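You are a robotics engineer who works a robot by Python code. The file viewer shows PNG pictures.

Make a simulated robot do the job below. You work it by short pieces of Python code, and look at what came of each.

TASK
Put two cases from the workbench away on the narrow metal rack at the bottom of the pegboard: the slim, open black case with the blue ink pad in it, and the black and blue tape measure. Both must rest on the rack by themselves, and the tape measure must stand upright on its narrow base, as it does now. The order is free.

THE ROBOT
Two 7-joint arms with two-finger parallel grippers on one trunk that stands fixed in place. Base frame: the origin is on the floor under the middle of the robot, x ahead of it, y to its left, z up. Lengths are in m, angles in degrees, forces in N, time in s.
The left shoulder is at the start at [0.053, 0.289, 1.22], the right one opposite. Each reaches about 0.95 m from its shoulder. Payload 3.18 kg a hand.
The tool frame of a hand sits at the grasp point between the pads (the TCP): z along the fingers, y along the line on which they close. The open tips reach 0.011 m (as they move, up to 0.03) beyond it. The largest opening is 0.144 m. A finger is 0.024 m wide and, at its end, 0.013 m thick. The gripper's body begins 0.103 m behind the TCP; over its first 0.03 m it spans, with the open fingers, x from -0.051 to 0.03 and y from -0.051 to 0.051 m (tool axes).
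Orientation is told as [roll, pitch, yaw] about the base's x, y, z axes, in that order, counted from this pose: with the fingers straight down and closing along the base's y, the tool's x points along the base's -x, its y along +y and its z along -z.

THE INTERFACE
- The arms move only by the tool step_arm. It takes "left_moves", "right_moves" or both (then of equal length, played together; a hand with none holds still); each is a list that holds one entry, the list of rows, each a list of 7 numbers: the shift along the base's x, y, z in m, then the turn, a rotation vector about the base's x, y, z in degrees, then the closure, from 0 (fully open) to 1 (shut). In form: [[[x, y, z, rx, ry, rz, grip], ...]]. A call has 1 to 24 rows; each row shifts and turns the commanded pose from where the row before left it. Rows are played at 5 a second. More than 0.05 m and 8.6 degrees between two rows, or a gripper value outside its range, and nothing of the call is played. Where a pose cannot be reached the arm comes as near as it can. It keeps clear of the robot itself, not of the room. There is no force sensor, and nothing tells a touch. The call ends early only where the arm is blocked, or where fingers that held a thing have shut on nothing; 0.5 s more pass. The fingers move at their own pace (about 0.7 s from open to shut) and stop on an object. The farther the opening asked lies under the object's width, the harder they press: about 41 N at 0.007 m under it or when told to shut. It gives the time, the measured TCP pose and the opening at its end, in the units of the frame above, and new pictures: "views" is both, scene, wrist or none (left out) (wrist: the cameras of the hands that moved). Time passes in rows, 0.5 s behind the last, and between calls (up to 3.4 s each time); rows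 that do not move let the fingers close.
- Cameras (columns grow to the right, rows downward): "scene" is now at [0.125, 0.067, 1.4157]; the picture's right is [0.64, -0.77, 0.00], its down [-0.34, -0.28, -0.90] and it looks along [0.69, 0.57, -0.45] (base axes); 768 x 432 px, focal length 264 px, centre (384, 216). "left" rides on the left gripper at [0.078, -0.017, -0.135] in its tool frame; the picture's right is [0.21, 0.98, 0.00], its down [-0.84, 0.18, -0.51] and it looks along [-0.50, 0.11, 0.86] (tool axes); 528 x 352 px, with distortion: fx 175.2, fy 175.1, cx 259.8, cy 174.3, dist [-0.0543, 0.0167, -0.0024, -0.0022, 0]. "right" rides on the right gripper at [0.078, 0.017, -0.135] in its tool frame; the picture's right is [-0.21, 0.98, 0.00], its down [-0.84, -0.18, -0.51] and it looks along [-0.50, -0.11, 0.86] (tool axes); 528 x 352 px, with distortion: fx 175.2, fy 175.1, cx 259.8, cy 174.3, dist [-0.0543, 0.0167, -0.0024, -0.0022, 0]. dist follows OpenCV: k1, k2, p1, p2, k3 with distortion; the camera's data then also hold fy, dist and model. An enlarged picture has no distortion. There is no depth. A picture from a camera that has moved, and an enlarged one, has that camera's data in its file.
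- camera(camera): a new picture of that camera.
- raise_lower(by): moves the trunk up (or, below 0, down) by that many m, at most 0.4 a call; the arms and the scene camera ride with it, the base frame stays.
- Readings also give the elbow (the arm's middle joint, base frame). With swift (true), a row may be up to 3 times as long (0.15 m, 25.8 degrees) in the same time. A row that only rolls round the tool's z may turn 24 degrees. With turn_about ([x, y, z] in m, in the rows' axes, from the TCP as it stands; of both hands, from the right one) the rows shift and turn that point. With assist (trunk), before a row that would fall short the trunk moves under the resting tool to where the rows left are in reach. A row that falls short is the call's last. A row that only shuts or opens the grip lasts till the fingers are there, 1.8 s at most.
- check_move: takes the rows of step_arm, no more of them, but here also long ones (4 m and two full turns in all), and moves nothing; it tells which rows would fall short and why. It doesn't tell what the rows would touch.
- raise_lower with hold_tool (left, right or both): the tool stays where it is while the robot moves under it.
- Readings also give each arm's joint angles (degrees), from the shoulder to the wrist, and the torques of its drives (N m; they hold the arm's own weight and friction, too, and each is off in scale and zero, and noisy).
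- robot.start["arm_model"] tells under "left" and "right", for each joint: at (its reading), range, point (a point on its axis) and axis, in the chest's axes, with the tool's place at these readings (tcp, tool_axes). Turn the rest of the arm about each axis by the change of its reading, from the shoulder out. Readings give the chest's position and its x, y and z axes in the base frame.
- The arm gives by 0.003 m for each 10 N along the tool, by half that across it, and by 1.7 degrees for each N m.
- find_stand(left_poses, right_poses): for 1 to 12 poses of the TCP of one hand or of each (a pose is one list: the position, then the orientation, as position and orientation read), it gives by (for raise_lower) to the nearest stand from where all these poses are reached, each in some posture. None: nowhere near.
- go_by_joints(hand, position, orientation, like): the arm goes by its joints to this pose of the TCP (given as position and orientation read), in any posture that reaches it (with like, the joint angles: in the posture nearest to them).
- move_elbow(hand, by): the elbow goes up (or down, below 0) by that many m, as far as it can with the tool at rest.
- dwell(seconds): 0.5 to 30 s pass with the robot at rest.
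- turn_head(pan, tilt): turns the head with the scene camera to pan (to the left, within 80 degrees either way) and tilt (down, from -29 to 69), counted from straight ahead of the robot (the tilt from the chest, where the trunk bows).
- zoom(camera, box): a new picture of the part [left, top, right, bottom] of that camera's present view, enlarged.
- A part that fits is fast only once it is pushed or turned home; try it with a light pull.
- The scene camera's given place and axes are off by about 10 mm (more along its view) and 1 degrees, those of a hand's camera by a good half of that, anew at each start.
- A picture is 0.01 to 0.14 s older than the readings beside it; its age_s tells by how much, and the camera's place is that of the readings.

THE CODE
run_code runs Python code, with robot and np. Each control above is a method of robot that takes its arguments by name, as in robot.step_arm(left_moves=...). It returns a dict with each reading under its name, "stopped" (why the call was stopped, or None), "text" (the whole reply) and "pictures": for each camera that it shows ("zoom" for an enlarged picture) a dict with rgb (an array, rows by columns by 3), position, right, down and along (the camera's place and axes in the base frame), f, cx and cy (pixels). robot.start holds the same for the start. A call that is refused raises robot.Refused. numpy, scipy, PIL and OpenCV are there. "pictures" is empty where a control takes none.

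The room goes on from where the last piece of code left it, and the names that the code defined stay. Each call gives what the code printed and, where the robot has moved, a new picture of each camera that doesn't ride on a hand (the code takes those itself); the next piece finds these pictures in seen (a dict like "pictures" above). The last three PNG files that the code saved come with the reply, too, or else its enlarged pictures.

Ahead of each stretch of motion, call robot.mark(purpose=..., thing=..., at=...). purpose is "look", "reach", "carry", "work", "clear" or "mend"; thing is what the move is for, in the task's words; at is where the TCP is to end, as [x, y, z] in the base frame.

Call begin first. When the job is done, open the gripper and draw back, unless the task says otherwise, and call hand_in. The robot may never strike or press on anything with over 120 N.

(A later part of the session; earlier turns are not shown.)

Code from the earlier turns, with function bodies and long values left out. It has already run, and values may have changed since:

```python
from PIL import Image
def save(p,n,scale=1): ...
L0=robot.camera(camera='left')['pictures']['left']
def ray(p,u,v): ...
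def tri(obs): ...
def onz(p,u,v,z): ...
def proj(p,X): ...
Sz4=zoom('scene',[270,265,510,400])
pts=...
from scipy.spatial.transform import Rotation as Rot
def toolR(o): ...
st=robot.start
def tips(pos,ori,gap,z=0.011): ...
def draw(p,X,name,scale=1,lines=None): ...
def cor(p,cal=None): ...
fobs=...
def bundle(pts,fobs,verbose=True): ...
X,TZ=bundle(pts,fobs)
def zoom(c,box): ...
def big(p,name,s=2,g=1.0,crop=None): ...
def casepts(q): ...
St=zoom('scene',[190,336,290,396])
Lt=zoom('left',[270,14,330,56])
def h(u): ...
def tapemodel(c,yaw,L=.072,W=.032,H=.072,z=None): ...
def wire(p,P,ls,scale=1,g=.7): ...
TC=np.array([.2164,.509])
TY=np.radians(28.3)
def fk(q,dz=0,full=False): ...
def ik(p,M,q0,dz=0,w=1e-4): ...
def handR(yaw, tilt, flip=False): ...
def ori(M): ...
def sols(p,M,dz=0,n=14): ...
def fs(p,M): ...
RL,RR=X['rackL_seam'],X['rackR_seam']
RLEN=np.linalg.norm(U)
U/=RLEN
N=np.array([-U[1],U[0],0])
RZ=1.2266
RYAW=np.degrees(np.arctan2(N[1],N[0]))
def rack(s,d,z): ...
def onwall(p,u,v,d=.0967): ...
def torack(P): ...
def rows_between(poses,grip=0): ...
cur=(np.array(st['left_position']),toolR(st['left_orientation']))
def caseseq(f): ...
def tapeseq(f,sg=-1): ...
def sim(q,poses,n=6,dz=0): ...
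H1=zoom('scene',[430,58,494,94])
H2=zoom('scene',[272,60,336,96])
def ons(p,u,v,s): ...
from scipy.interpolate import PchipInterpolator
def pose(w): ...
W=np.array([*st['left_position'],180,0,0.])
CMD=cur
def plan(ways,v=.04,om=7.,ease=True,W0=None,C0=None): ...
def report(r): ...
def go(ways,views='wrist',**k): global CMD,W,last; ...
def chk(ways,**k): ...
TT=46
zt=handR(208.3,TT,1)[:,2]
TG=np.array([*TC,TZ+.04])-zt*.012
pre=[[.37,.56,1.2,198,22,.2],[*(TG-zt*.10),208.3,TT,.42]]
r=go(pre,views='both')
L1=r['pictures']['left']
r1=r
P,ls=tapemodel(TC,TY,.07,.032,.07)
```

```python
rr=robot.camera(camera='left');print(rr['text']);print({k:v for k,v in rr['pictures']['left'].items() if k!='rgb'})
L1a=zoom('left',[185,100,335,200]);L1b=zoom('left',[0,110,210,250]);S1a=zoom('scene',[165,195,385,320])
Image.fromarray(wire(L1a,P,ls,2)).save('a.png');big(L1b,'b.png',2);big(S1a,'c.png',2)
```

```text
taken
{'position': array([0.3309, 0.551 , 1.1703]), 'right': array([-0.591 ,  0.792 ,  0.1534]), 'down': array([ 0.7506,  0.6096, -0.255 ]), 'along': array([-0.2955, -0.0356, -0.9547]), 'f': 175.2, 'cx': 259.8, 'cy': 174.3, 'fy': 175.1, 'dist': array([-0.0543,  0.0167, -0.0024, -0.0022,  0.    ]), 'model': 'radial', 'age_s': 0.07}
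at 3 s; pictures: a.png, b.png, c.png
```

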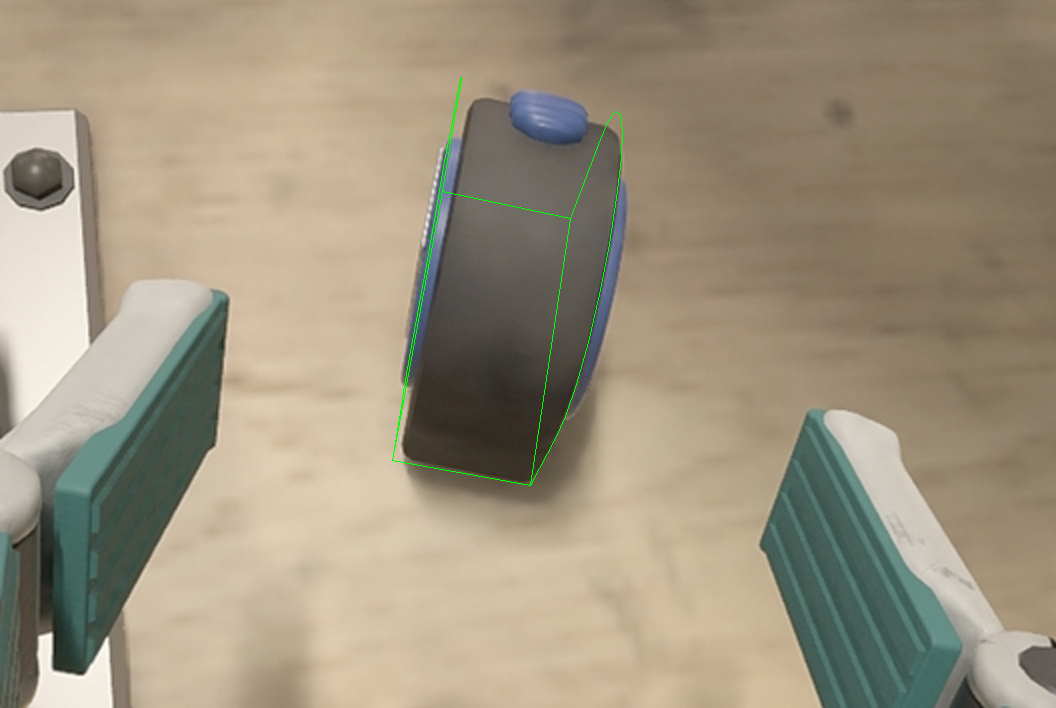

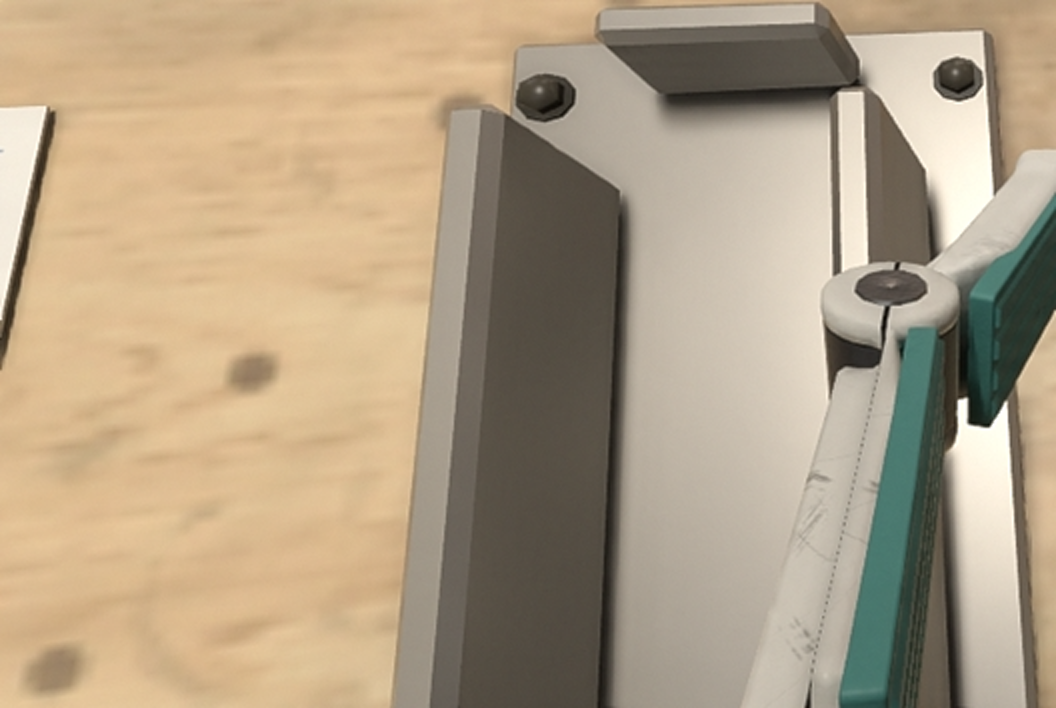

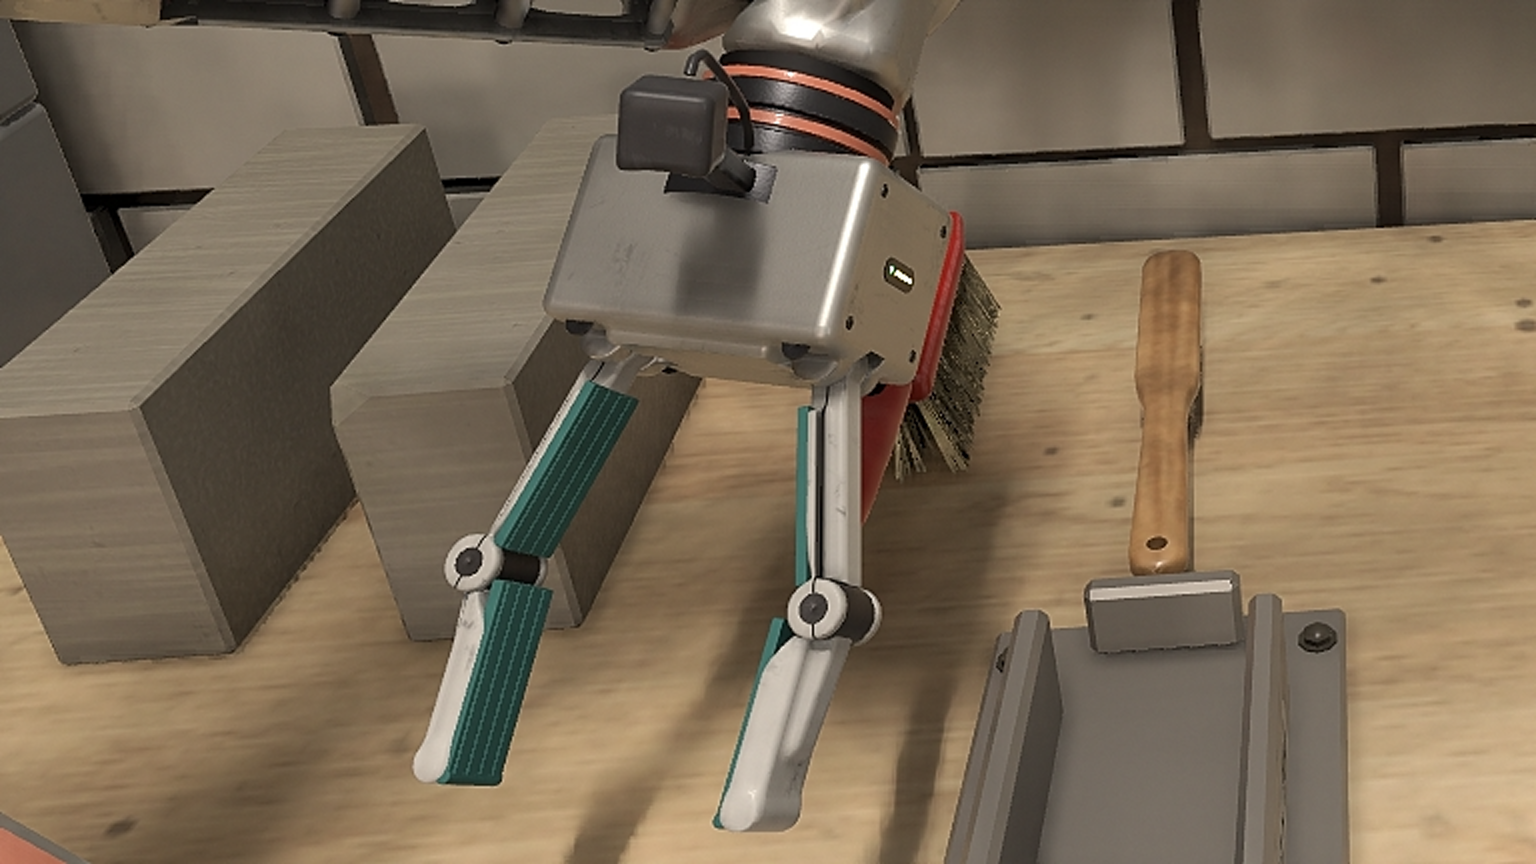

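```python
CAMT=np.array([.078,-.017,-.135])
def camM(p): return np.stack([p['right'],p['down'],p['along']],1)
CAMR=Rot.from_matrix([toolR(st['left_orientation']).T@camM(L0),toolR(r1['left_orientation']).T@camM(L1)]).mean().as_matrix()
def tool(p):
    M=Rot.from_matrix(camM(p)@CAMR.T).as_matrix();return np.array(p['position'])-M@CAMT,M
print(CAMR.T)
for p in(L0,L1,L1a): print(tool(p)[0],ori(tool(p)[1]))
print(CMD[0]); print({k:v for k,v in S1a.items() if k!='rgb'})
pts['knot2'].append((L1b,h(252),h(371)));pts['knot3'].append((L1b,h(53),h(668)));pts['card_BL'].append((L1b,h(49),h(107)))
pts['screwFR'].append((L1b,h(541),h(95)));pts['screwFL'].append((L1b,h(957),h(76)))
pts['cliptn']=[(St,h(776),h(341)),(Lt,h(414),h(279)),(L1a,h(441),h(149))]
pts['clipbf']=[(St,h(968),h(411)),(Lt,h(393),h(486)),(L1a,h(402),h(384))]
X,TZn=bundle(pts,fobs)
tp,tM=tool(L1a)
def totool(P): return tM.T@(P-tp)
for n,a,b in [('+x,+y',(809,408),(449,785)),('-x,+y',(760,545),(502,784)),('+x,-y',(229,292),(711,828))]:
    Q,e=tri([(cor(L1a),h(a[0]),h(a[1])),(cor(S1a),h(b[0]),h(b[1]))]);print(n,totool(Q),e)
for sx,a in[(1,(809,408)),(-1,(760,545)),(1,(229,292)),(-1,(217,445))]:
    o,d=ray(cor(L1a),h(a[0]),h(a[1]));o=totool(o);d=tM.T@d;print(o+d*(sx*.0124-o[0])/d[0])
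```

```text
[[ 0.2094  0.9778  0.0013]
 [-0.8419  0.181  -0.5084]
 [-0.4974  0.1054  0.8611]]
[0.4009 0.4374 1.3883] [-0.016   0.0079  0.0435]
[0.2844 0.5459 1.0206] [ 0.2706 46.1923 28.4371]
[0.2844 0.5459 1.0206] [ 0.2706 46.1923 28.4371]
[0.2873 0.5472 1.0201]
{'position': array([0.1249, 0.067 , 1.4159]), 'right': array([ 0.6369, -0.771 ,  0.    ]), 'down': array([-0.3435, -0.2838, -0.8952]), 'along': array([ 0.6902,  0.5702, -0.4456]), 'f': 912.3, 'cx': 760.7, 'cy': 72.6, 'age_s': 0.08, 'cam': 'S'}
S [-0.0045  0.0006  0.0232] [-0.0039  0.0376  0.4146]
L [0.0036 0.001  0.0022] [-0.0785 -0.1514  0.1806]
R [-0.0007  0.0048  0.    ] [-0.068  -0.7148 -0.2881]
[0.0126 0.0015 0.0122 0.8988] [0.0003 0.0005 0.0014 0.0016] cost 67.07763768732103 202 12.924035964931132
card_TL [0.4765 0.2807 0.8988] [0.0013 0.0008 0.0017] [0.0006, 0.0016, 0.0012]
card_TR [0.5649 0.1906 0.8987] [0.0016 0.0009 0.0017] [0.0012, 0.0012, 0.0013]
card_BR [0.5109 0.1377 0.899 ] [0.0015 0.0009 0.0017] [0.001, 0.0004, 0.0012]
card_BL [0.4211 0.2273 0.8999] [0.0011 0.0007 0.0015] [0.0003, 0.0001, 0.0002, 0.0003]
knot1 [0.3557 0.3033 0.8985] [0.001  0.0007 0.0017] [0.0003, 0.0003, 0.0004]
knot2 [0.4399 0.3256 0.8983] [0.0011 0.0007 0.0016] [0.0004, 0.001, 0.0006, 0.0003]
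knot3 [0.5136 0.3533 0.8984] [0.0013 0.0007 0.0017] [0.0003, 0.0008, 0.0004, 0.0003]
screwFR [0.3368 0.3233 0.9076] [0.001  0.0008 0.0015] [0.0001, 0.0001, 0.0001, 0.0002]
screwFL [0.2532 0.4072 0.9073] [0.0009 0.0008 0.0015] [0.0003, 0.0002, 0.0002, 0.0003]
screwBR [0.5217 0.507  0.9057] [0.0017 0.0017 0.003 ] [0.0002, 0.0007, 0.0009]
rackL_top [0.497  0.8802 1.2349] [0.0018 0.0038 0.0026] [0.0001, 0.0001]
rackL_bot [0.4969 0.8802 1.2133] [0.0018 0.0038 0.0027] [0.0001, 0.0001]
rackL_seam [0.4971 0.8802 1.2203] [0.0019 0.0041 0.0028] [0.0, 0.0]
rackL_back [0.5666 0.9494 1.2201] [0.0025 0.0049 0.0029] [0.0002, 0.0002]
rackR_top [0.8815 0.4964 1.2349] [0.0047 0.0037 0.0026] [0.0002, 0.0002]
rackR_bot [0.8817 0.4962 1.2134] [0.0047 0.0037 0.0027] [0.0, 0.0]
rackR_seam [0.882  0.4963 1.2204] [0.005  0.0039 0.0028] [0.0001, 0.0001]
rackR_back [0.9507 0.5647 1.2201] [0.0058 0.0047 0.0029] [0.0002, 0.0002]
pad_FL [0.5846 0.1939 0.9086] [0.002  0.001  0.0027] [0.0007, 0.0006, 0.0009]
pad_FR [0.6656 0.1363 0.9086] [0.0039 0.0013 0.0047] [0.0002, 0.0002]
pad_BR [0.7003 0.186  0.9106] [0.0026 0.0012 0.0031] [0.0008, 0.001, 0.0005]
pad_BL [0.6212 0.244  0.9096] [0.0021 0.0011 0.0029] [0.0002, 0.0006, 0.0008]
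lid_BR [0.7499 0.2456 0.9035] [0.0051 0.0021 0.0055] [0.0001, 0.0001]
cliptn [0.2132 0.4877 0.9573] [0.0009 0.0008 0.0013] [0.0003, 0.0002, 0.0002]
clipbf [0.237  0.5013 0.9025] [0.0011 0.0008 0.0017] [0.002, 0.0037, 0.004]
+x,+y [0.0108 0.0423 0.028 ] [0.0008, 0.0008]
-x,+y [-0.0128  0.0424  0.0275] [0.0005, 0.0005]
+x,-y [ 0.0113 -0.0419  0.0281] [0.0003, 0.0003]
[0.0124 0.0419 0.0251]
[-0.0124  0.0428  0.0273]
[ 0.0124 -0.0413  0.0258]
[-0.0124 -0.0413  0.0274]
at 3 s; pictures: none, as the robot has not moved
```

```python
pts['clipbf']=pts['clipbf'][:2]
lp=(tool(L0)[0],ori(tool(L0)[1]),.1437)
fobs=[(p,lp if q[0][1]>.3 else q,i,u,v) for p,q,i,u,v in fobs]
X,TZn=bundle(pts,fobs)
cS,cL=cor(St),cor(Lt)
cl=np.array([tri([(cS,h(a[0]),h(a[1])),(cL,h(b[0]),h(b[1]))])[0] for a,b in [((776,341),(414,279)),((889,191),(438,443)),((864,563),(369,333)),((968,411),(393,486))]]).mean(0)
TZ=TZn;TC=cl[:2]-.0187*np.array([np.sin(TY),-np.cos(TY)]);print(cl,TC)
P,ls=tapemodel(TC,TY,.07,.032,.07)
Image.fromarray(wire(L1a,P,ls,2)).save('a.png');Image.fromarray(wire(St,P,ls,1)).save('b.png')
```

```text
S [-0.0042  0.0006  0.0223] [ 0.1049 -0.0752  0.4227]
L [ 0.003  -0.0003  0.0011] [-0.158  -0.0436  0.1093]
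R [-0.0013  0.005   0.0004] [-0.0435 -0.529  -0.3778]
[0.0125 0.0012 0.0118 0.9005] [0.0003 0.0005 0.0014 0.0016] cost 27.17935403969748 200 2.7334352156903563
card_TL [0.4757 0.2812 0.9006] [0.0013 0.0008 0.0017] [0.0006, 0.0015, 0.0012]
card_TR [0.5641 0.1915 0.9004] [0.0015 0.0009 0.0017] [0.0011, 0.0012, 0.0012]
card_BR [0.5103 0.1385 0.9007] [0.0014 0.0008 0.0017] [0.001, 0.0004, 0.0014]
card_BL [0.4206 0.2279 0.9012] [0.0011 0.0007 0.0015] [0.0003, 0.0001, 0.0002, 0.0003]
knot1 [0.3551 0.3035 0.9002] [0.001  0.0007 0.0016] [0.0002, 0.0004, 0.0005]
knot2 [0.4392 0.326  0.9001] [0.0011 0.0007 0.0016] [0.0003, 0.0009, 0.0005, 0.0002]
knot3 [0.5126 0.3537 0.9002] [0.0013 0.0007 0.0017] [0.0002, 0.0008, 0.0004, 0.0002]
screwFR [0.3364 0.3234 0.9091] [0.001  0.0008 0.0015] [0.0001, 0.0002, 0.0001, 0.0001]
screwFL [0.2528 0.407  0.9089] [0.0009 0.0008 0.0015] [0.0002, 0.0001, 0.0003, 0.0001]
screwBR [0.5201 0.5069 0.9083] [0.0017 0.0017 0.003 ] [0.0002, 0.0007, 0.0009]
rackL_top [0.4937 0.877  1.2378] [0.0018 0.0038 0.0025] [0.0001, 0.0001]
rackL_bot [0.4937 0.877  1.2164] [0.0018 0.0038 0.0026] [0.0001, 0.0001]
rackL_seam [0.4938 0.8769 1.2234] [0.0019 0.004  0.0027] [0.0, 0.0]
rackL_back [0.5628 0.946  1.2233] [0.0024 0.0049 0.0028] [0.0002, 0.0002]
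rackR_top [0.8763 0.4947 1.2378] [0.0046 0.0037 0.0025] [0.0001, 0.0001]
rackR_bot [0.8765 0.4946 1.2164] [0.0046 0.0036 0.0026] [0.0001, 0.0001]
rackR_seam [0.8766 0.4945 1.2235] [0.0049 0.0039 0.0027] [0.0002, 0.0002]
rackR_back [0.9448 0.5627 1.2233] [0.0057 0.0047 0.0028] [0.0003, 0.0003]
pad_FL [0.5837 0.1948 0.9104] [0.0019 0.001  0.0027] [0.0006, 0.0005, 0.0009]
pad_FR [0.6646 0.1375 0.9104] [0.0039 0.0013 0.0047] [0.0001, 0.0001]
pad_BR [0.699  0.1871 0.9126] [0.0026 0.0012 0.0031] [0.0008, 0.0011, 0.0005]
pad_BL [0.62   0.2449 0.9117] [0.0021 0.0011 0.0029] [0.0002, 0.0006, 0.0008]
lid_BR [0.748  0.2466 0.9061] [0.0051 0.0021 0.0055] [0.0, 0.0]
cliptn [0.2128 0.4871 0.9586] [0.0009 0.0007 0.0013] [0.0002, 0.0002, 0.0004]
clipbf [0.2319 0.4974 0.9137] [0.001  0.001  0.0018] [0.0001, 0.0001]
[0.2223 0.4923 0.9363] [0.2134 0.5088]
at 3 s; pictures: a.png, b.png
```

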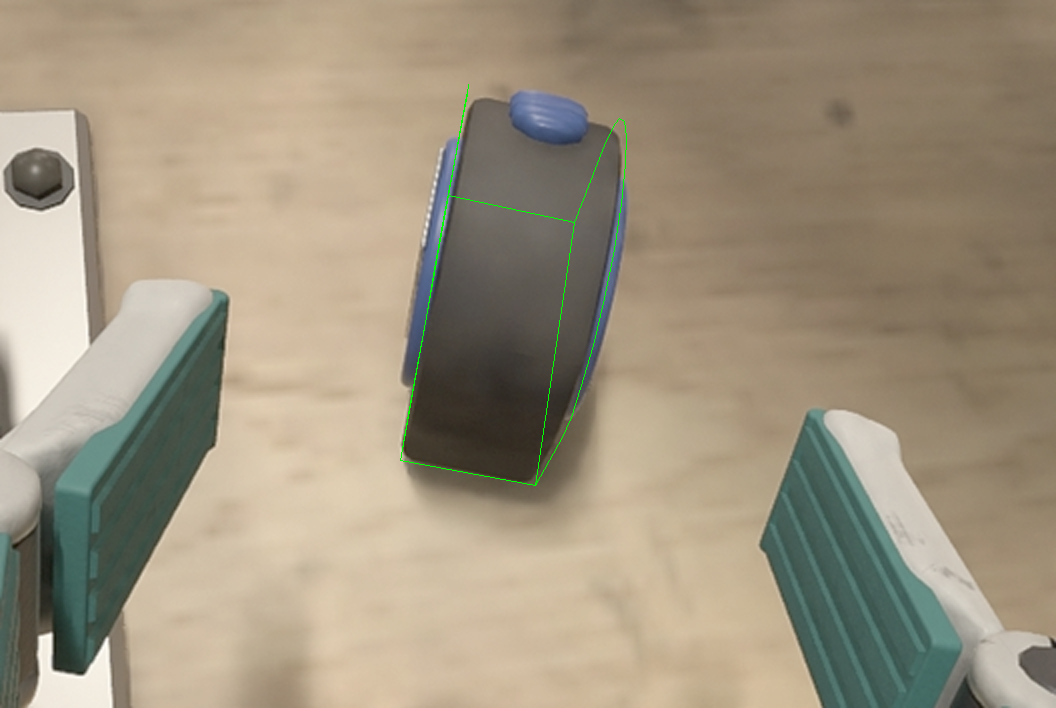

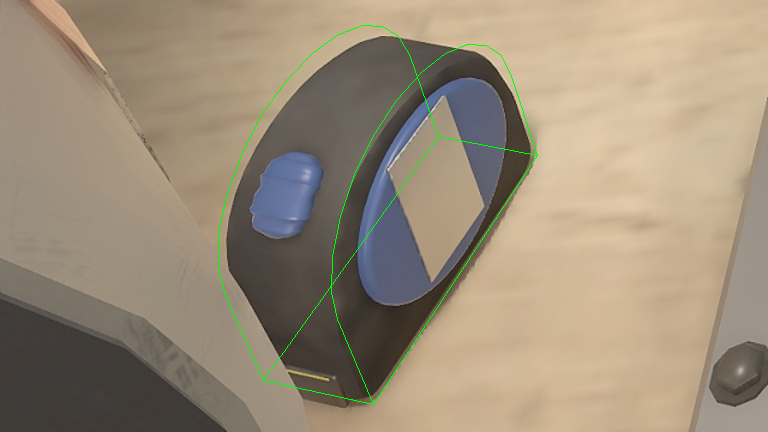

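```python
def setrack():
    global RL,RR,U,N,RZ,RYAW,RLEN,RD
    RL,RR=X['rackL_seam'],X['rackR_seam']
    U=(RR-RL);U[2]=0;RLEN=np.linalg.norm(U);U/=RLEN;N=np.array([-U[1],U[0],0]);RZ=(RL[2]+RR[2])/2;RYAW=np.degrees(np.arctan2(N[1],N[0]))
    RD=((X['rackL_back']-RL)@N+(X['rackR_back']-RL)@N)/2;print(RL,RYAW,RLEN,RD)
setrack()
CMD=(tool(L1a)[0]+[.0004,.0003,0],CMD[1]);W[:3]=CMD[0]
TG=np.array([*TC,TZ+.037])-zt*.010+.0005*np.array([np.sin(TY),-np.cos(TY),0])
robot.mark(purpose='reach',thing='black and blue tape measure',at=[float(x) for x in TG])
r=go([[*TG,208.3,TT,.5]],v=.025)
L2=r['pictures']['left'];print(tool(L2)[0]-TG,ori(tool(L2)[1]))
def grip(g,n=1,views='wrist'):
    global last
    rows=[[0,0,0,0,0,0,float(x)] for x in np.linspace(W[5],g,n+1)[1:]]
    r=robot.step_arm(left_moves=[rows],views=views);W[5]=g;last=r
    for n,p in r['pictures'].items(): p['cam']={'scene':'S','left':'L','right':'R'}[n]
    report(r);return r
if not r['stopped'] and np.linalg.norm(tool(L2)[0]-TG)<.004:
    r=grip(1.0)
    L3=r['pictures']['left'];print(tool(L3)[0]-TG,ori(tool(L3)[1]))
    Image.fromarray(wire(L3,P,ls,2)).save('b.png')
Image.fromarray(wire(L2,P,ls,2)).save('a.png')
```

```text
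[0.4938 0.8769 1.2234] 45.03466016724382 0.5410530644184852 0.0970713266213681
t 6.0 stopped None pos [0.2223, 0.5135, 0.9444] ori [0.1, 45.8, 28.5] gap 0.0736 
 q [53.2, 93.5, -70.7, 107.9, -112.9, 134.9, 173.0] tq [7.27, 12.54, 9.22, 1.68, 0.53, 0.94, 0.12] el [0.0626, 0.6542, 1.2258]
 err [ 0.0023  0.0017 -0.    ] [ 0.1563 -0.1428  0.1282]
[ 0.001   0.0005 -0.0008] [ 0.0815 45.8703 28.3781]
t 6.8 stopped None pos [0.222, 0.5132, 0.9444] ori [0.0, 46.3, 28.4] gap 0.0319 
 q [53.1, 93.3, -70.6, 107.6, -112.9, 135.3, 172.6] tq [6.78, 12.41, 9.33, 1.78, 0.58, 0.83, 0.14] el [0.0654, 0.6574, 1.2223]
 err [ 0.002   0.0014 -0.    ] [-0.1425  0.264   0.1   ]
[ 0.      0.001  -0.0013] [-0.1321 46.199  28.2548]
at 7 s; pictures: scene, b.png, a.png
```

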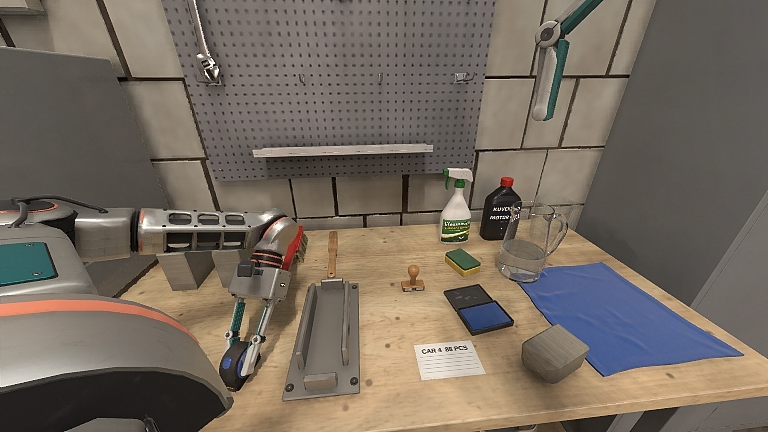

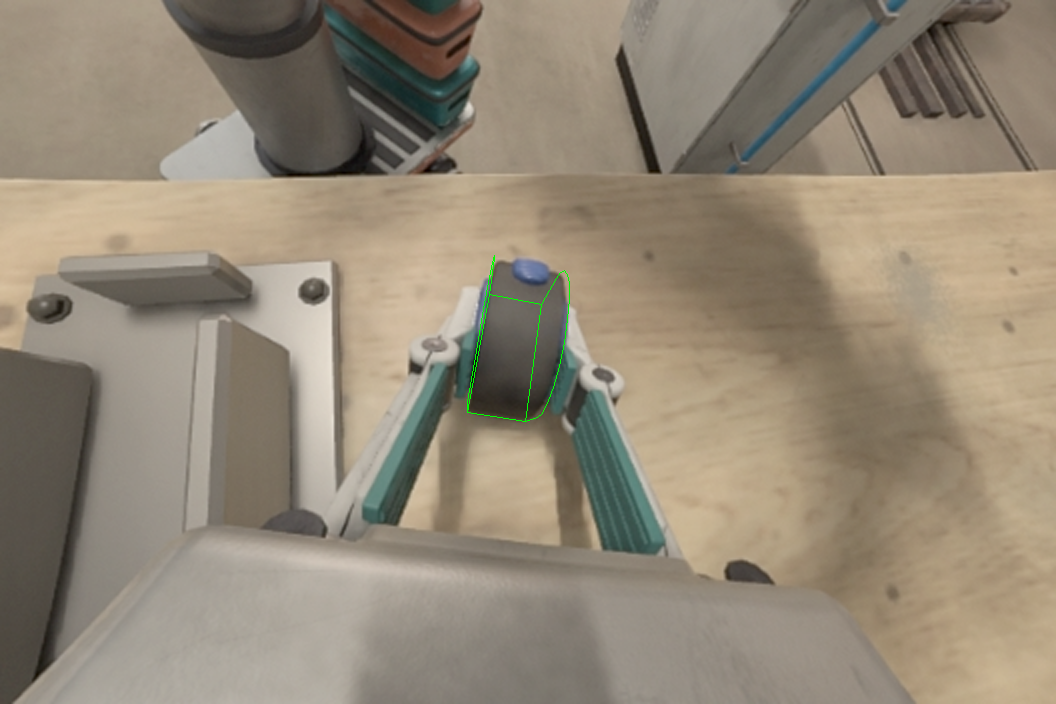

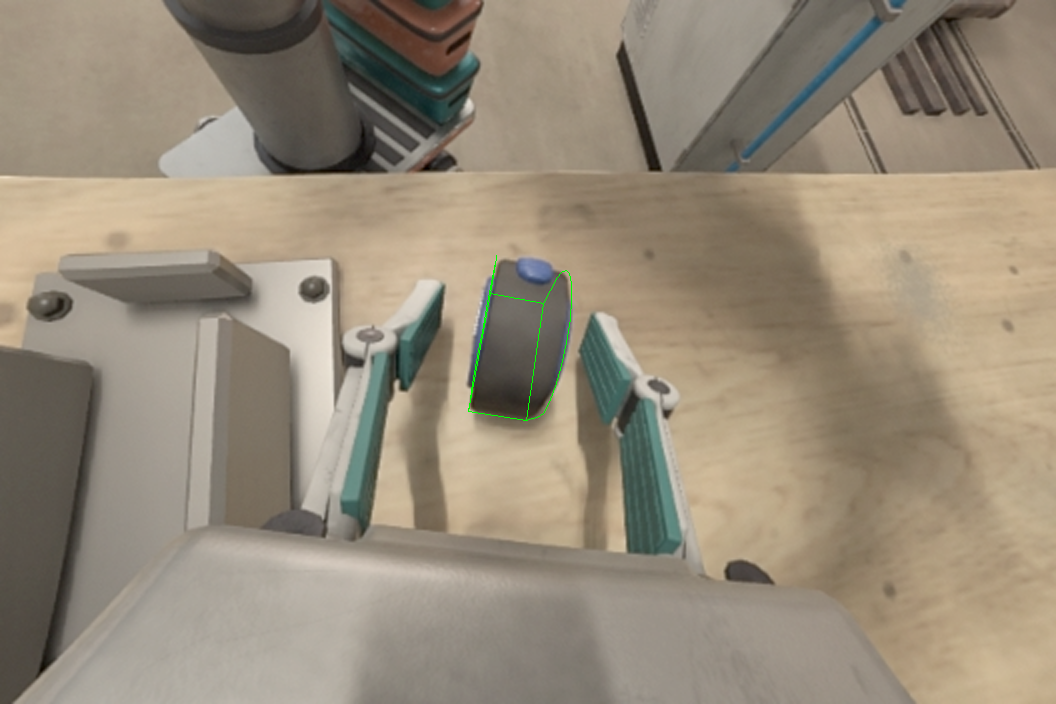

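```python
L3a=zoom('left',[185,110,335,220]);L3b=zoom('left',[0,90,180,210])
gp,gM=tool(L3a);print(gp,ori(gM),gp[2]-TZ)
Ptape=(P-gp)@gM;lstape=ls;ctape=(np.array([*TC,TZ])-gp)@gM
big(L3b,'b.png',2)
carry=[[*(TG+[.012,.012,.07]),200,TT,1],[.32,.59,1.15,150,TT,1],[.48,.63,1.28,95,TT,1],[*rack(.27,-.03,.10),RYAW,TT,1]]
chk(carry,om=8.2,v=.045)
chk(carry+[[*rack(.27,.04,.08),RYAW,TT,1],[*rack(.27,.04,.043),RYAW,TT,1]],om=8.2,v=.045)
q=sim(np.array(last['left_joint angles']),[CMD]+[pose(w) for w in carry])
```

```text
[0.22   0.5127 0.9431] [-0.1321 46.199  28.2548] 0.0426525015291489
22 every row is in reach
25 every row is in reach
[0.23 0.52 1.01] [  24.   94.  -31.  109. -133.  163.  149.] el [0.07 0.65 1.24] wr [0.4  0.59 1.19] 0.002
[0.32 0.59 1.15] [ -19.  132.    6.  103. -122.  145.  108.] el [0.16 0.56 1.44] wr [0.48 0.5  1.32] 0.001
[0.48 0.63 1.28] [ -17.  141.   16.   93. -126.  120.   69.] el [0.17 0.51 1.49] wr [0.5  0.45 1.45] 0.0
[0.66 0.66 1.32] [ -30.  132.   34.   70. -115.   83.   31.] el [0.21 0.55 1.43] wr [0.54 0.54 1.5 ] 0.0
at 7 s; pictures: scene, b.png
```

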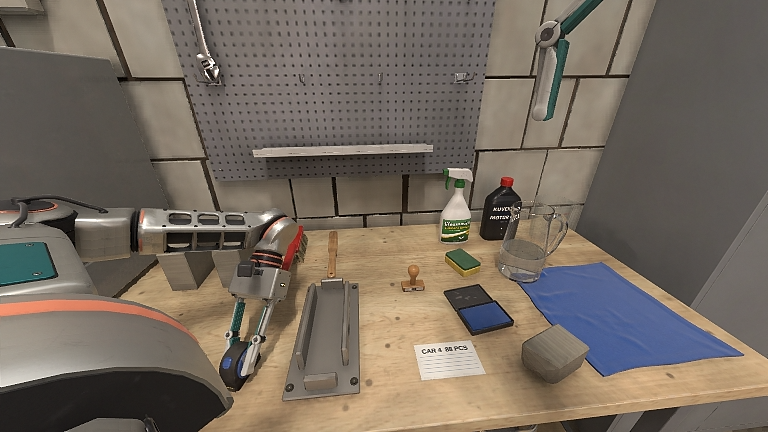

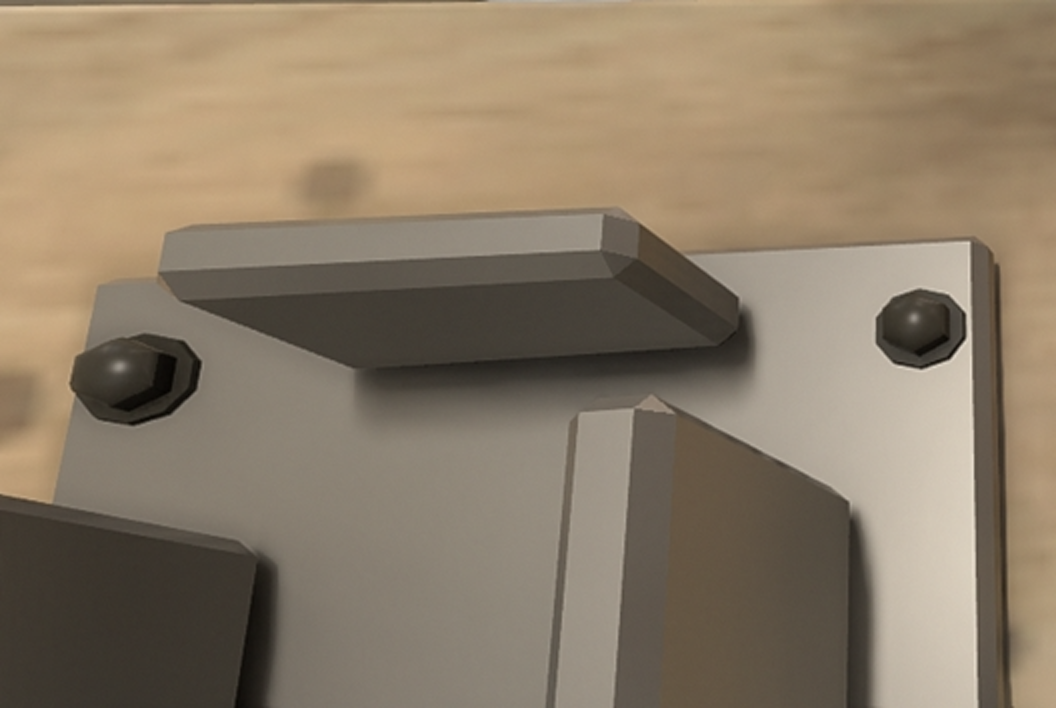

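```python
robot.mark(purpose='carry',thing='black and blue tape measure',at=[float(x) for x in rack(.27,.04,.043)])
r=go(carry,om=7.8,v=.045)
L4=robot.camera(camera='left')['pictures']['left'];L4['cam']='L'
tp,tM=tool(L4);print(tp-CMD[0],ori(tM),r['chest position'])
def rackmodel():
    P=np.array([rack(s,d,z) for s in np.linspace(0,RLEN,21) for d,z in((0,.0143),(0,0),(0,-.007),(RD,0))])
    return P,[(4*i+k,4*i+4+k) for i in range(20) for k in range(4)]
def both(A,B): return np.vstack([A[0],B[0]]),A[1]+[(a+len(A[0]),b+len(A[0])) for a,b in B[1]]
Image.fromarray(wire(L4,*both(rackmodel(),(Ptape@tM.T+tp,lstape)),2)).save('a.png');big(L4,'b.png',2)
```

```text
t: 10.8
left_position: [0.2863, 0.569, 1.1085]
left_orientation: [-0.3, 46.2, -11.0]
left_finger_gap: 0.0001
left_joint angles: [-19.1, 126.2, 2.3, 103.5, -113.3, 143.8, 125.7]
left_joint torques: [11.86, 15.71, 7.6, -3.18, -0.19, 0.63, 0.07]
left_elbow: [0.1545, 0.5797, 1.4109]
right_position: [0.415, 0.054, 1.3893]
right_orientation: [0.0, 0.1, 0.0]
right_finger_gap: 0.1441
right_joint angles: [139.9, -5.6, -90.2, 54.4, -104.0, 146.7, -169.9]
right_joint torques: [15.46, 9.27, 5.41, -7.05, -0.01, -0.2, -0.06]
right_elbow: [0.2859, -0.2221, 1.4912]
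left joints allow a turn about the tool's z of: [300.0, -50.0]
trunk travel left (down, up): [-0.3, 0.07]
chest position: [0.0318, 0.0011, 1.2205]
chest axes: [[0.9999, -0.0001, -0.012], [0.0001, 1.0, -0.0004], [0.012, 0.0004, 0.9999]]
head pan, tilt: [39.6, 26.5]
stopped in row 7 (left hand): the held thing left the tool; the commanded pose is now the measured one
t 10.8 stopped stopped in row 7 (left hand): the held thing left the tool; the commanded pose is now the measured one pos [0.2863, 0.569, 1.1085] ori [-0.3, 46.2, -11.0] gap 0.0001 
 q [-19.1, 126.2, 2.3, 103.5, -113.3, 143.8, 125.7] tq [11.86, 15.71, 7.6, -3.18, -0.19, 0.63, 0.07] el [0.1545, 0.5797, 1.4109]
 err [-0.3773 -0.0958 -0.215 ] [  0.1599   0.3157 124.1812]
[-0.3789 -0.0966 -0.2139] [ -0.249   46.3571 -10.9798] [0.0318, 0.0011, 1.2205]
at 11 s; pictures: scene, a.png, b.png
```

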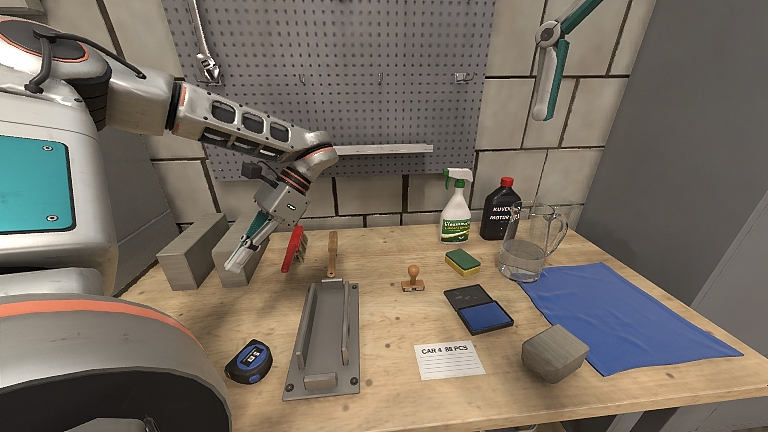

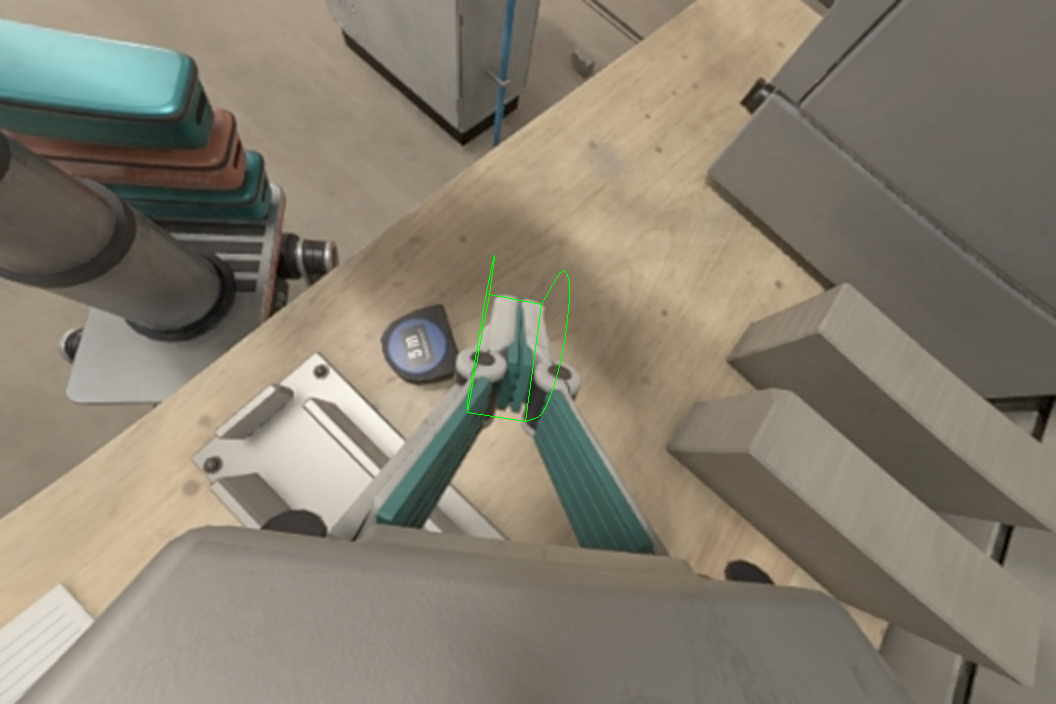

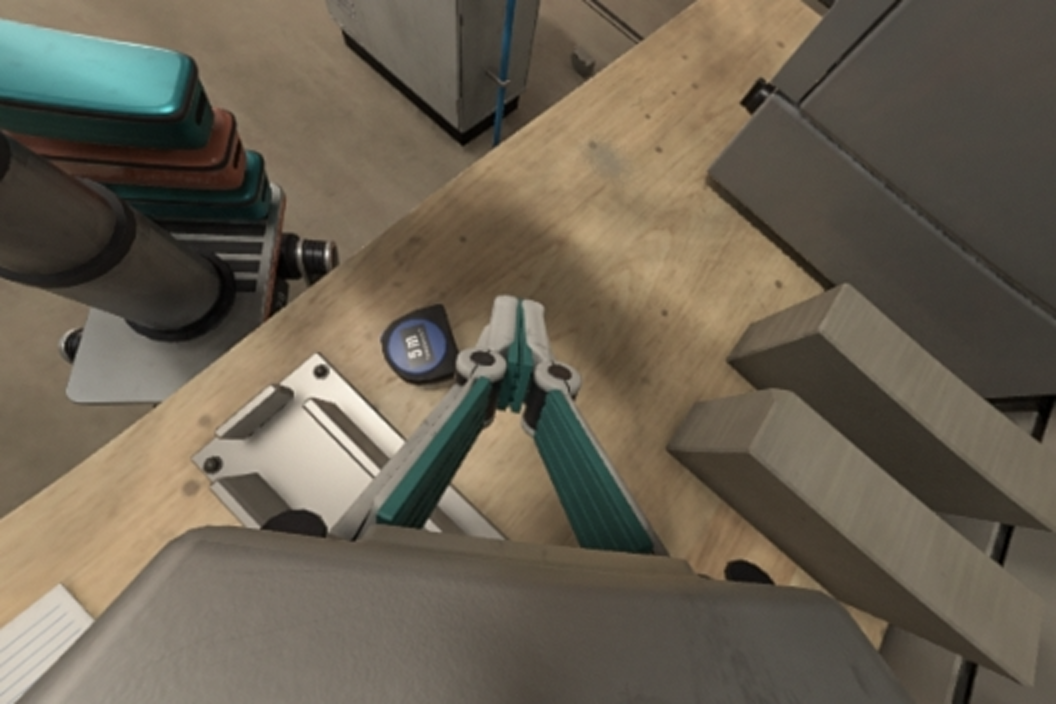

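```python
W0=np.array([*TG,208.3,TT,1.]);rows,out=plan(carry,om=7.8,v=.045,W0=W0,C0=pose(W0));print(np.array(rows)[:8])
tp,tM=tool(L4);CMD=(tp+[.0005,.0003,0],tM);W=np.array([*CMD[0],169,46.3,1.])
print(Rot.from_matrix(pose(W)[1]@tM.T).as_rotvec(degrees=True))
L4a=zoom('left',[165,140,261,204]);S4a=zoom('scene',[200,334,300,390]);S4b=zoom('scene',[140,200,460,410])
big(L4a,'a.png',2,.6);big(S4a,'b.png',2,.6);big(S4b,'c.png',1)
```

```text
[[ 0.0029  0.0031  0.0215 -0.      0.     -2.1018  1.    ]
 [ 0.0075  0.0074  0.0426  0.      0.     -5.1574  1.    ]
 [ 0.0117  0.0109  0.034   0.     -0.     -7.5688  1.    ]
 [ 0.0121  0.0111  0.0245 -0.     -0.     -7.612   1.    ]
 [ 0.0125  0.0109  0.0197  0.     -0.     -7.6124  1.    ]
 [ 0.0131  0.0105  0.0172  0.      0.     -7.6126  1.    ]
 [ 0.0139  0.0099  0.0163 -0.      0.     -7.6124  1.    ]
 [ 0.0149  0.0089  0.0167  0.     -0.     -7.612   1.    ]]
[ 0.1579 -0.0888 -0.2003]
at 11 s; pictures: a.png, b.png, c.png
```

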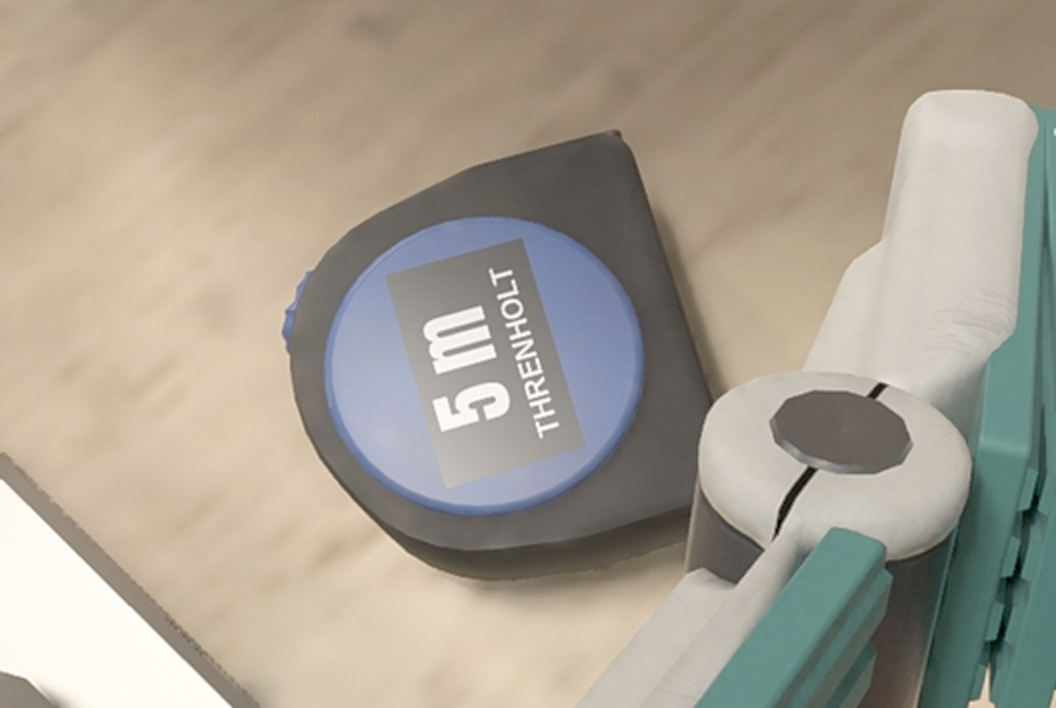

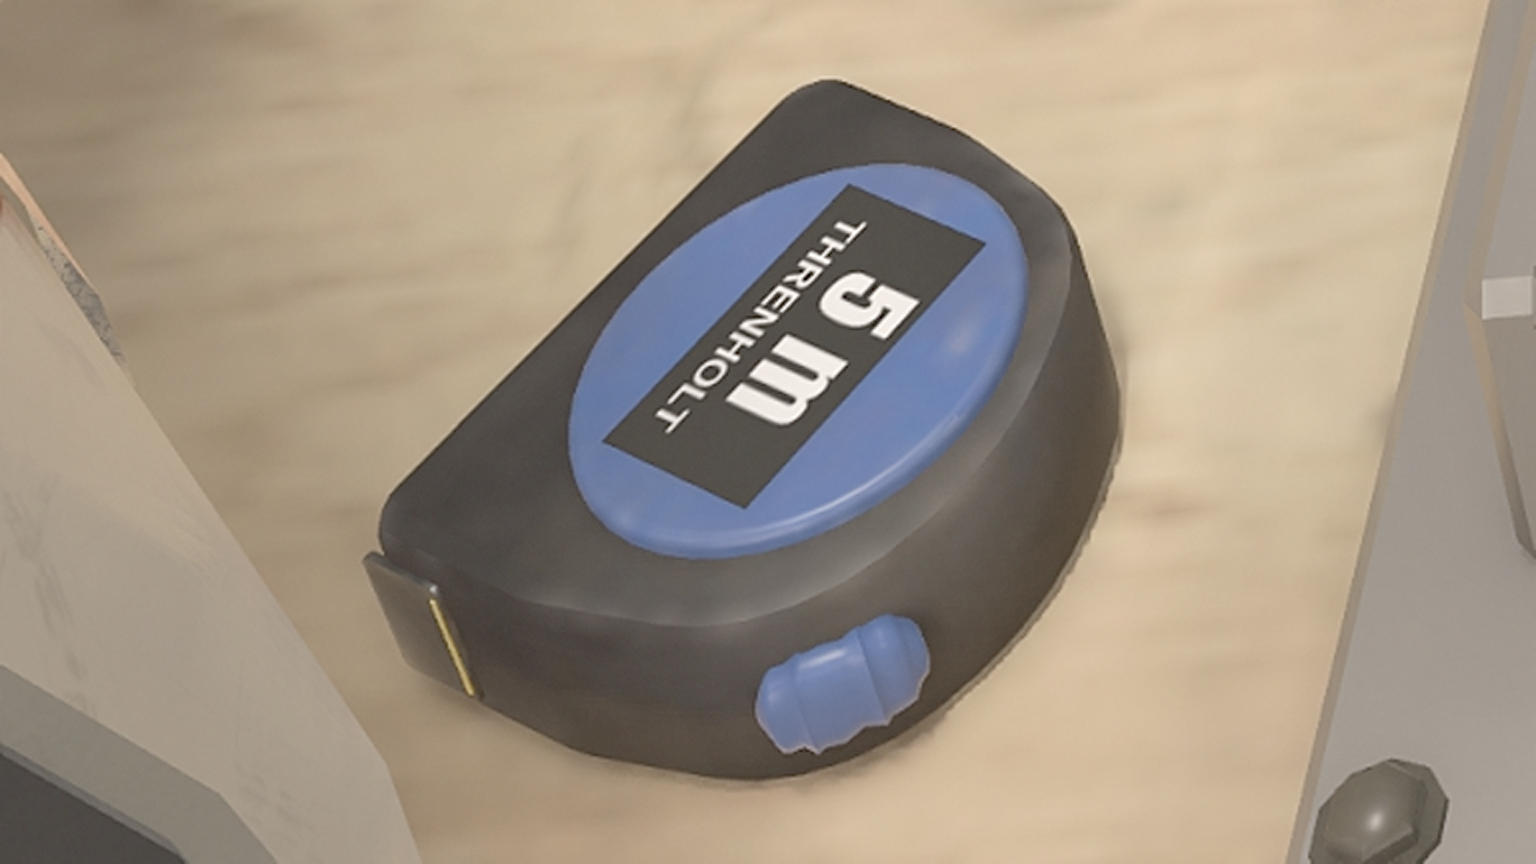

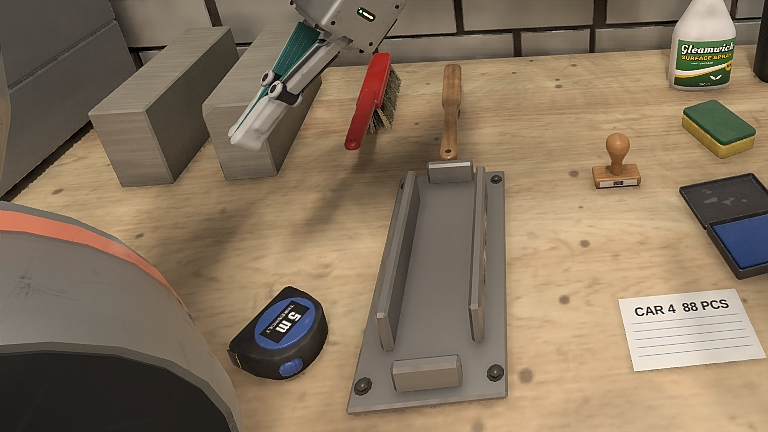

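```python
cS,cL=cor(S4a),cor(L4a)
lab={}
for n,a,b in [('front base',(603,441),(523,239)),('front top',(746,509),(386,275)),('back top',(986,243),(446,489)),('back base',(849,184),(585,447))]:
    lab[n],e=tri([(cS,h(a[0]),h(a[1])),(cL,h(b[0]),h(b[1]))]);print(n,lab[n],e)
LC=np.mean(list(lab.values()),0)
A=lab['back top']+lab['back base']-lab['front top']-lab['front base'];A/=np.linalg.norm(A)
E=lab['back top']-lab['back base']+lab['front top']-lab['front base'];E/=np.linalg.norm(E)
print(LC,A,E,np.degrees(np.arctan2(A[1],A[0])),np.degrees(np.arctan2(-E[1],-E[0])))
print('outline from hand cam (along, up)')
for u,v in [(713,400),(670,270),(630,148),(610,131),(540,148),(470,169),(400,202),(350,230),(310,280),(291,360),(310,440),(370,510),(430,543),(490,550),(560,540),(620,525),(688,508)]:
    Q=onz(cL,h(u),h(v),LC[2]-.005)-LC;print(np.round([Q@A,Q@E],4),end=' ')
print('\nscene')
for u,v in [(393,493),(590,288),(790,95),(835,80),(900,105),(960,132),(1030,180),(1070,240),(1050,360),(960,490),(820,590),(700,624),(600,618),(500,592),(400,555)]:
    Q=onz(cS,h(u),h(v),LC[2]-.005)-LC;print(np.round([Q@A,Q@E],4),end=' ')
print()
HY=np.degrees(np.arctan2(-E[1],-E[0]))
for tilt in (-20,-10,-5,0,5,10,15,20,30,45):
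    print(tilt,[fs([LC[0],LC[1],.937],handR(HY,tilt,f)) for f in(0,1)])
print('rail near top',tri([(cor(Sz4),91,281),(cor(L1b),h(850),h(93))]),'stop',tri([(cor(Sz4),111,357),(cor(L1b),h(817),h(15))]))
```

```text
front base [0.2124 0.5075 0.9321] [0.0002, 0.0002]
front top [0.2194 0.4847 0.9324] [0.0003, 0.0003]
back top [0.2569 0.4962 0.9323] [0.0, 0.0]
back base [0.2498 0.5189 0.932 ] [0.0001, 0.0001]
[0.2346 0.5018 0.9322] [ 0.9564  0.2919 -0.0017] [ 0.2929 -0.9561  0.0117] 16.973262861376273 107.03569405160465
outline from hand cam (along, up)
[ 0.0167 -0.0353] [-0.0086 -0.0351] [-0.033  -0.0349] [-0.0372 -0.0324] [-0.0374 -0.0196] [-0.0369 -0.0068] [-0.0342  0.0064] [-0.0315  0.0158] [-0.0245  0.0245] [-0.0113  0.031 ] [0.0034 0.0315] [0.0182 0.0251] [0.0267 0.0172] [0.0309 0.0081] [ 0.0328 -0.0034] [ 0.0334 -0.0137] [ 0.034  -0.0256] 
scene
[-0.0323 -0.0343] [-0.0024 -0.0351] [ 0.0294 -0.0341] [ 0.0335 -0.0302] [ 0.0339 -0.0189] [ 0.0337 -0.008 ] [0.0316 0.0063] [0.0267 0.0179] [0.0124 0.0282] [-0.0053  0.0309] [-0.0216  0.0248] [-0.0302  0.0147] [-0.0342  0.0029] [-0.0365 -0.0111] [-0.0377 -0.0265] 
-20 [0.0, 0.0]
-10 [0.0, 0.0]
-5 [0.0, 0.0]
0 [0.0, 0.0]
5 [-0.2, -0.2]
10 [None, None]
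15 [None, None]
20 [None, None]
30 [None, None]
45 [None, None]
rail near top (array([0.288 , 0.418 , 0.9575]), [0.0001, 0.0001]) stop (array([0.2731, 0.3827, 0.9394]), [0.0005, 0.0005])
at 11 s; pictures: scene
```

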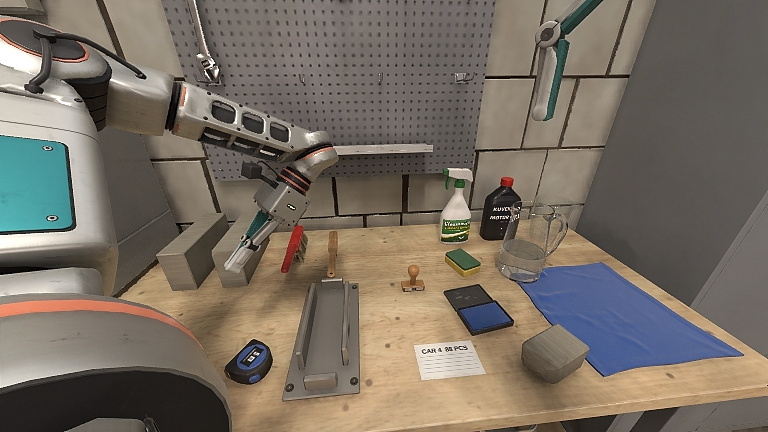

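```python
big(L3a,'a.png',2,.7)
L4c=zoom('left',[185,110,335,220]);big(L4c,'b.png',2,.7)
Ah=np.array([np.cos(np.radians(17)),np.sin(np.radians(17)),0]);Eh=np.array([Ah[1],-Ah[0],0]);HY=107.
G2=LC-.0017*Ah-.006*Eh;G2[2]=TZ+.029+.003
print(G2)
pre2=[[.27,.545,1.07,135,18,.5],[*(G2+[0,0,.075]),HY,0,.27]]
for s in(.33,.38):
  for f in (86,90):
    seq=pre2+[[*G2,HY,0,.27],[*(G2+[.005,.005,.06]),HY,0,1],[.38,.56,1.14,85,25,1],[.56,.56,1.28,60,62,1],[*rack(s,-.07,.085),RYAW,f,1],[*rack(s,.02,.06),RYAW,f,1],[*rack(s,.02,.03),RYAW,f,1]]
    chk(seq)
q=sim(np.array(last['left_joint angles']),[CMD]+[pose(w) for w in seq])
# knuckle size from the scene + hand pictures at the first stop
tp,tM=tool(L1a)
for a,b in [((353,334),(813,607)),((673,392),(467,564))]:
    Q,e=tri([(cor(L1),h(a[0]),h(a[1])),(cor(S1a),h(b[0]),h(b[1]))]);print('knuckle',totool(Q),e)
```

```text
[0.2312 0.5071 0.9325]
36 every row is in reach
36 left hand would fall short: row 22, 23, 24 (row 22: joint 2, 5 at its end (1 is at the shoulder); short by 0.035 m and 4.0 degrees; another posture of the arm reaches the last pose; with assist the robot looks for a place from which the rows are in reach)
36 every row is in reach
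36 left hand would fall short: row 22, 23, 24 (row 22: joint 2, 5 at its end (1 is at the shoulder); short by 0.037 m and 4.0 degrees; another posture of the arm reaches the last pose; with assist the robot looks for a place from which the rows are in reach)
[0.27 0.55 1.07] [  27.  113.  -22.  131. -117.  121.  123.] el [0.02 0.63 1.35] wr [0.32 0.49 1.31] 0.0
[0.23 0.51 1.01] [  52.  124.  -57.  143. -104.   88.  104.] el [-0.08  0.61  1.35] wr [0.23 0.51 1.26] 0.0
[0.23 0.51 0.93] [  50.  118.  -70.  143. -114.   77.  114.] el [-0.05  0.62  1.33] wr [0.23 0.51 1.18] 0.003
[0.24 0.51 0.99] [  52.  122.  -60.  142. -105.   86.  105.] el [-0.07  0.61  1.34] wr [0.24 0.51 1.24] 0.0
[0.38 0.56 1.14] [   5.  124.    2.  123. -115.  107.   83.] el [0.07 0.59 1.42] wr [0.37 0.45 1.37] 0.0
[0.56 0.56 1.28] [ -14.  144.   16.  112. -134.   93.   81.] el [0.16 0.5  1.5 ] wr [0.45 0.37 1.4 ] 0.0
[0.71 0.56 1.31] [ -32.  146.   19.   98. -163.   81.   94.] el [0.24 0.48 1.46] wr [0.54 0.38 1.33] 0.169
[0.78 0.62 1.28] [ -44.  146.   19.   80. -163.   68.   99.] el [0.29 0.48 1.42] wr [0.6  0.45 1.3 ] 0.163
[0.78 0.62 1.25] [ -46.  146.   19.   80. -163.   68.  100.] el [0.3  0.48 1.41] wr [0.6  0.45 1.28] 0.175
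knuckle [ 0.0149 -0.056  -0.0347] [0.0, 0.0]
knuckle [ 0.0136  0.0572 -0.0332] [0.0003, 0.0003]
at 11 s; pictures: scene, a.png, b.png
```

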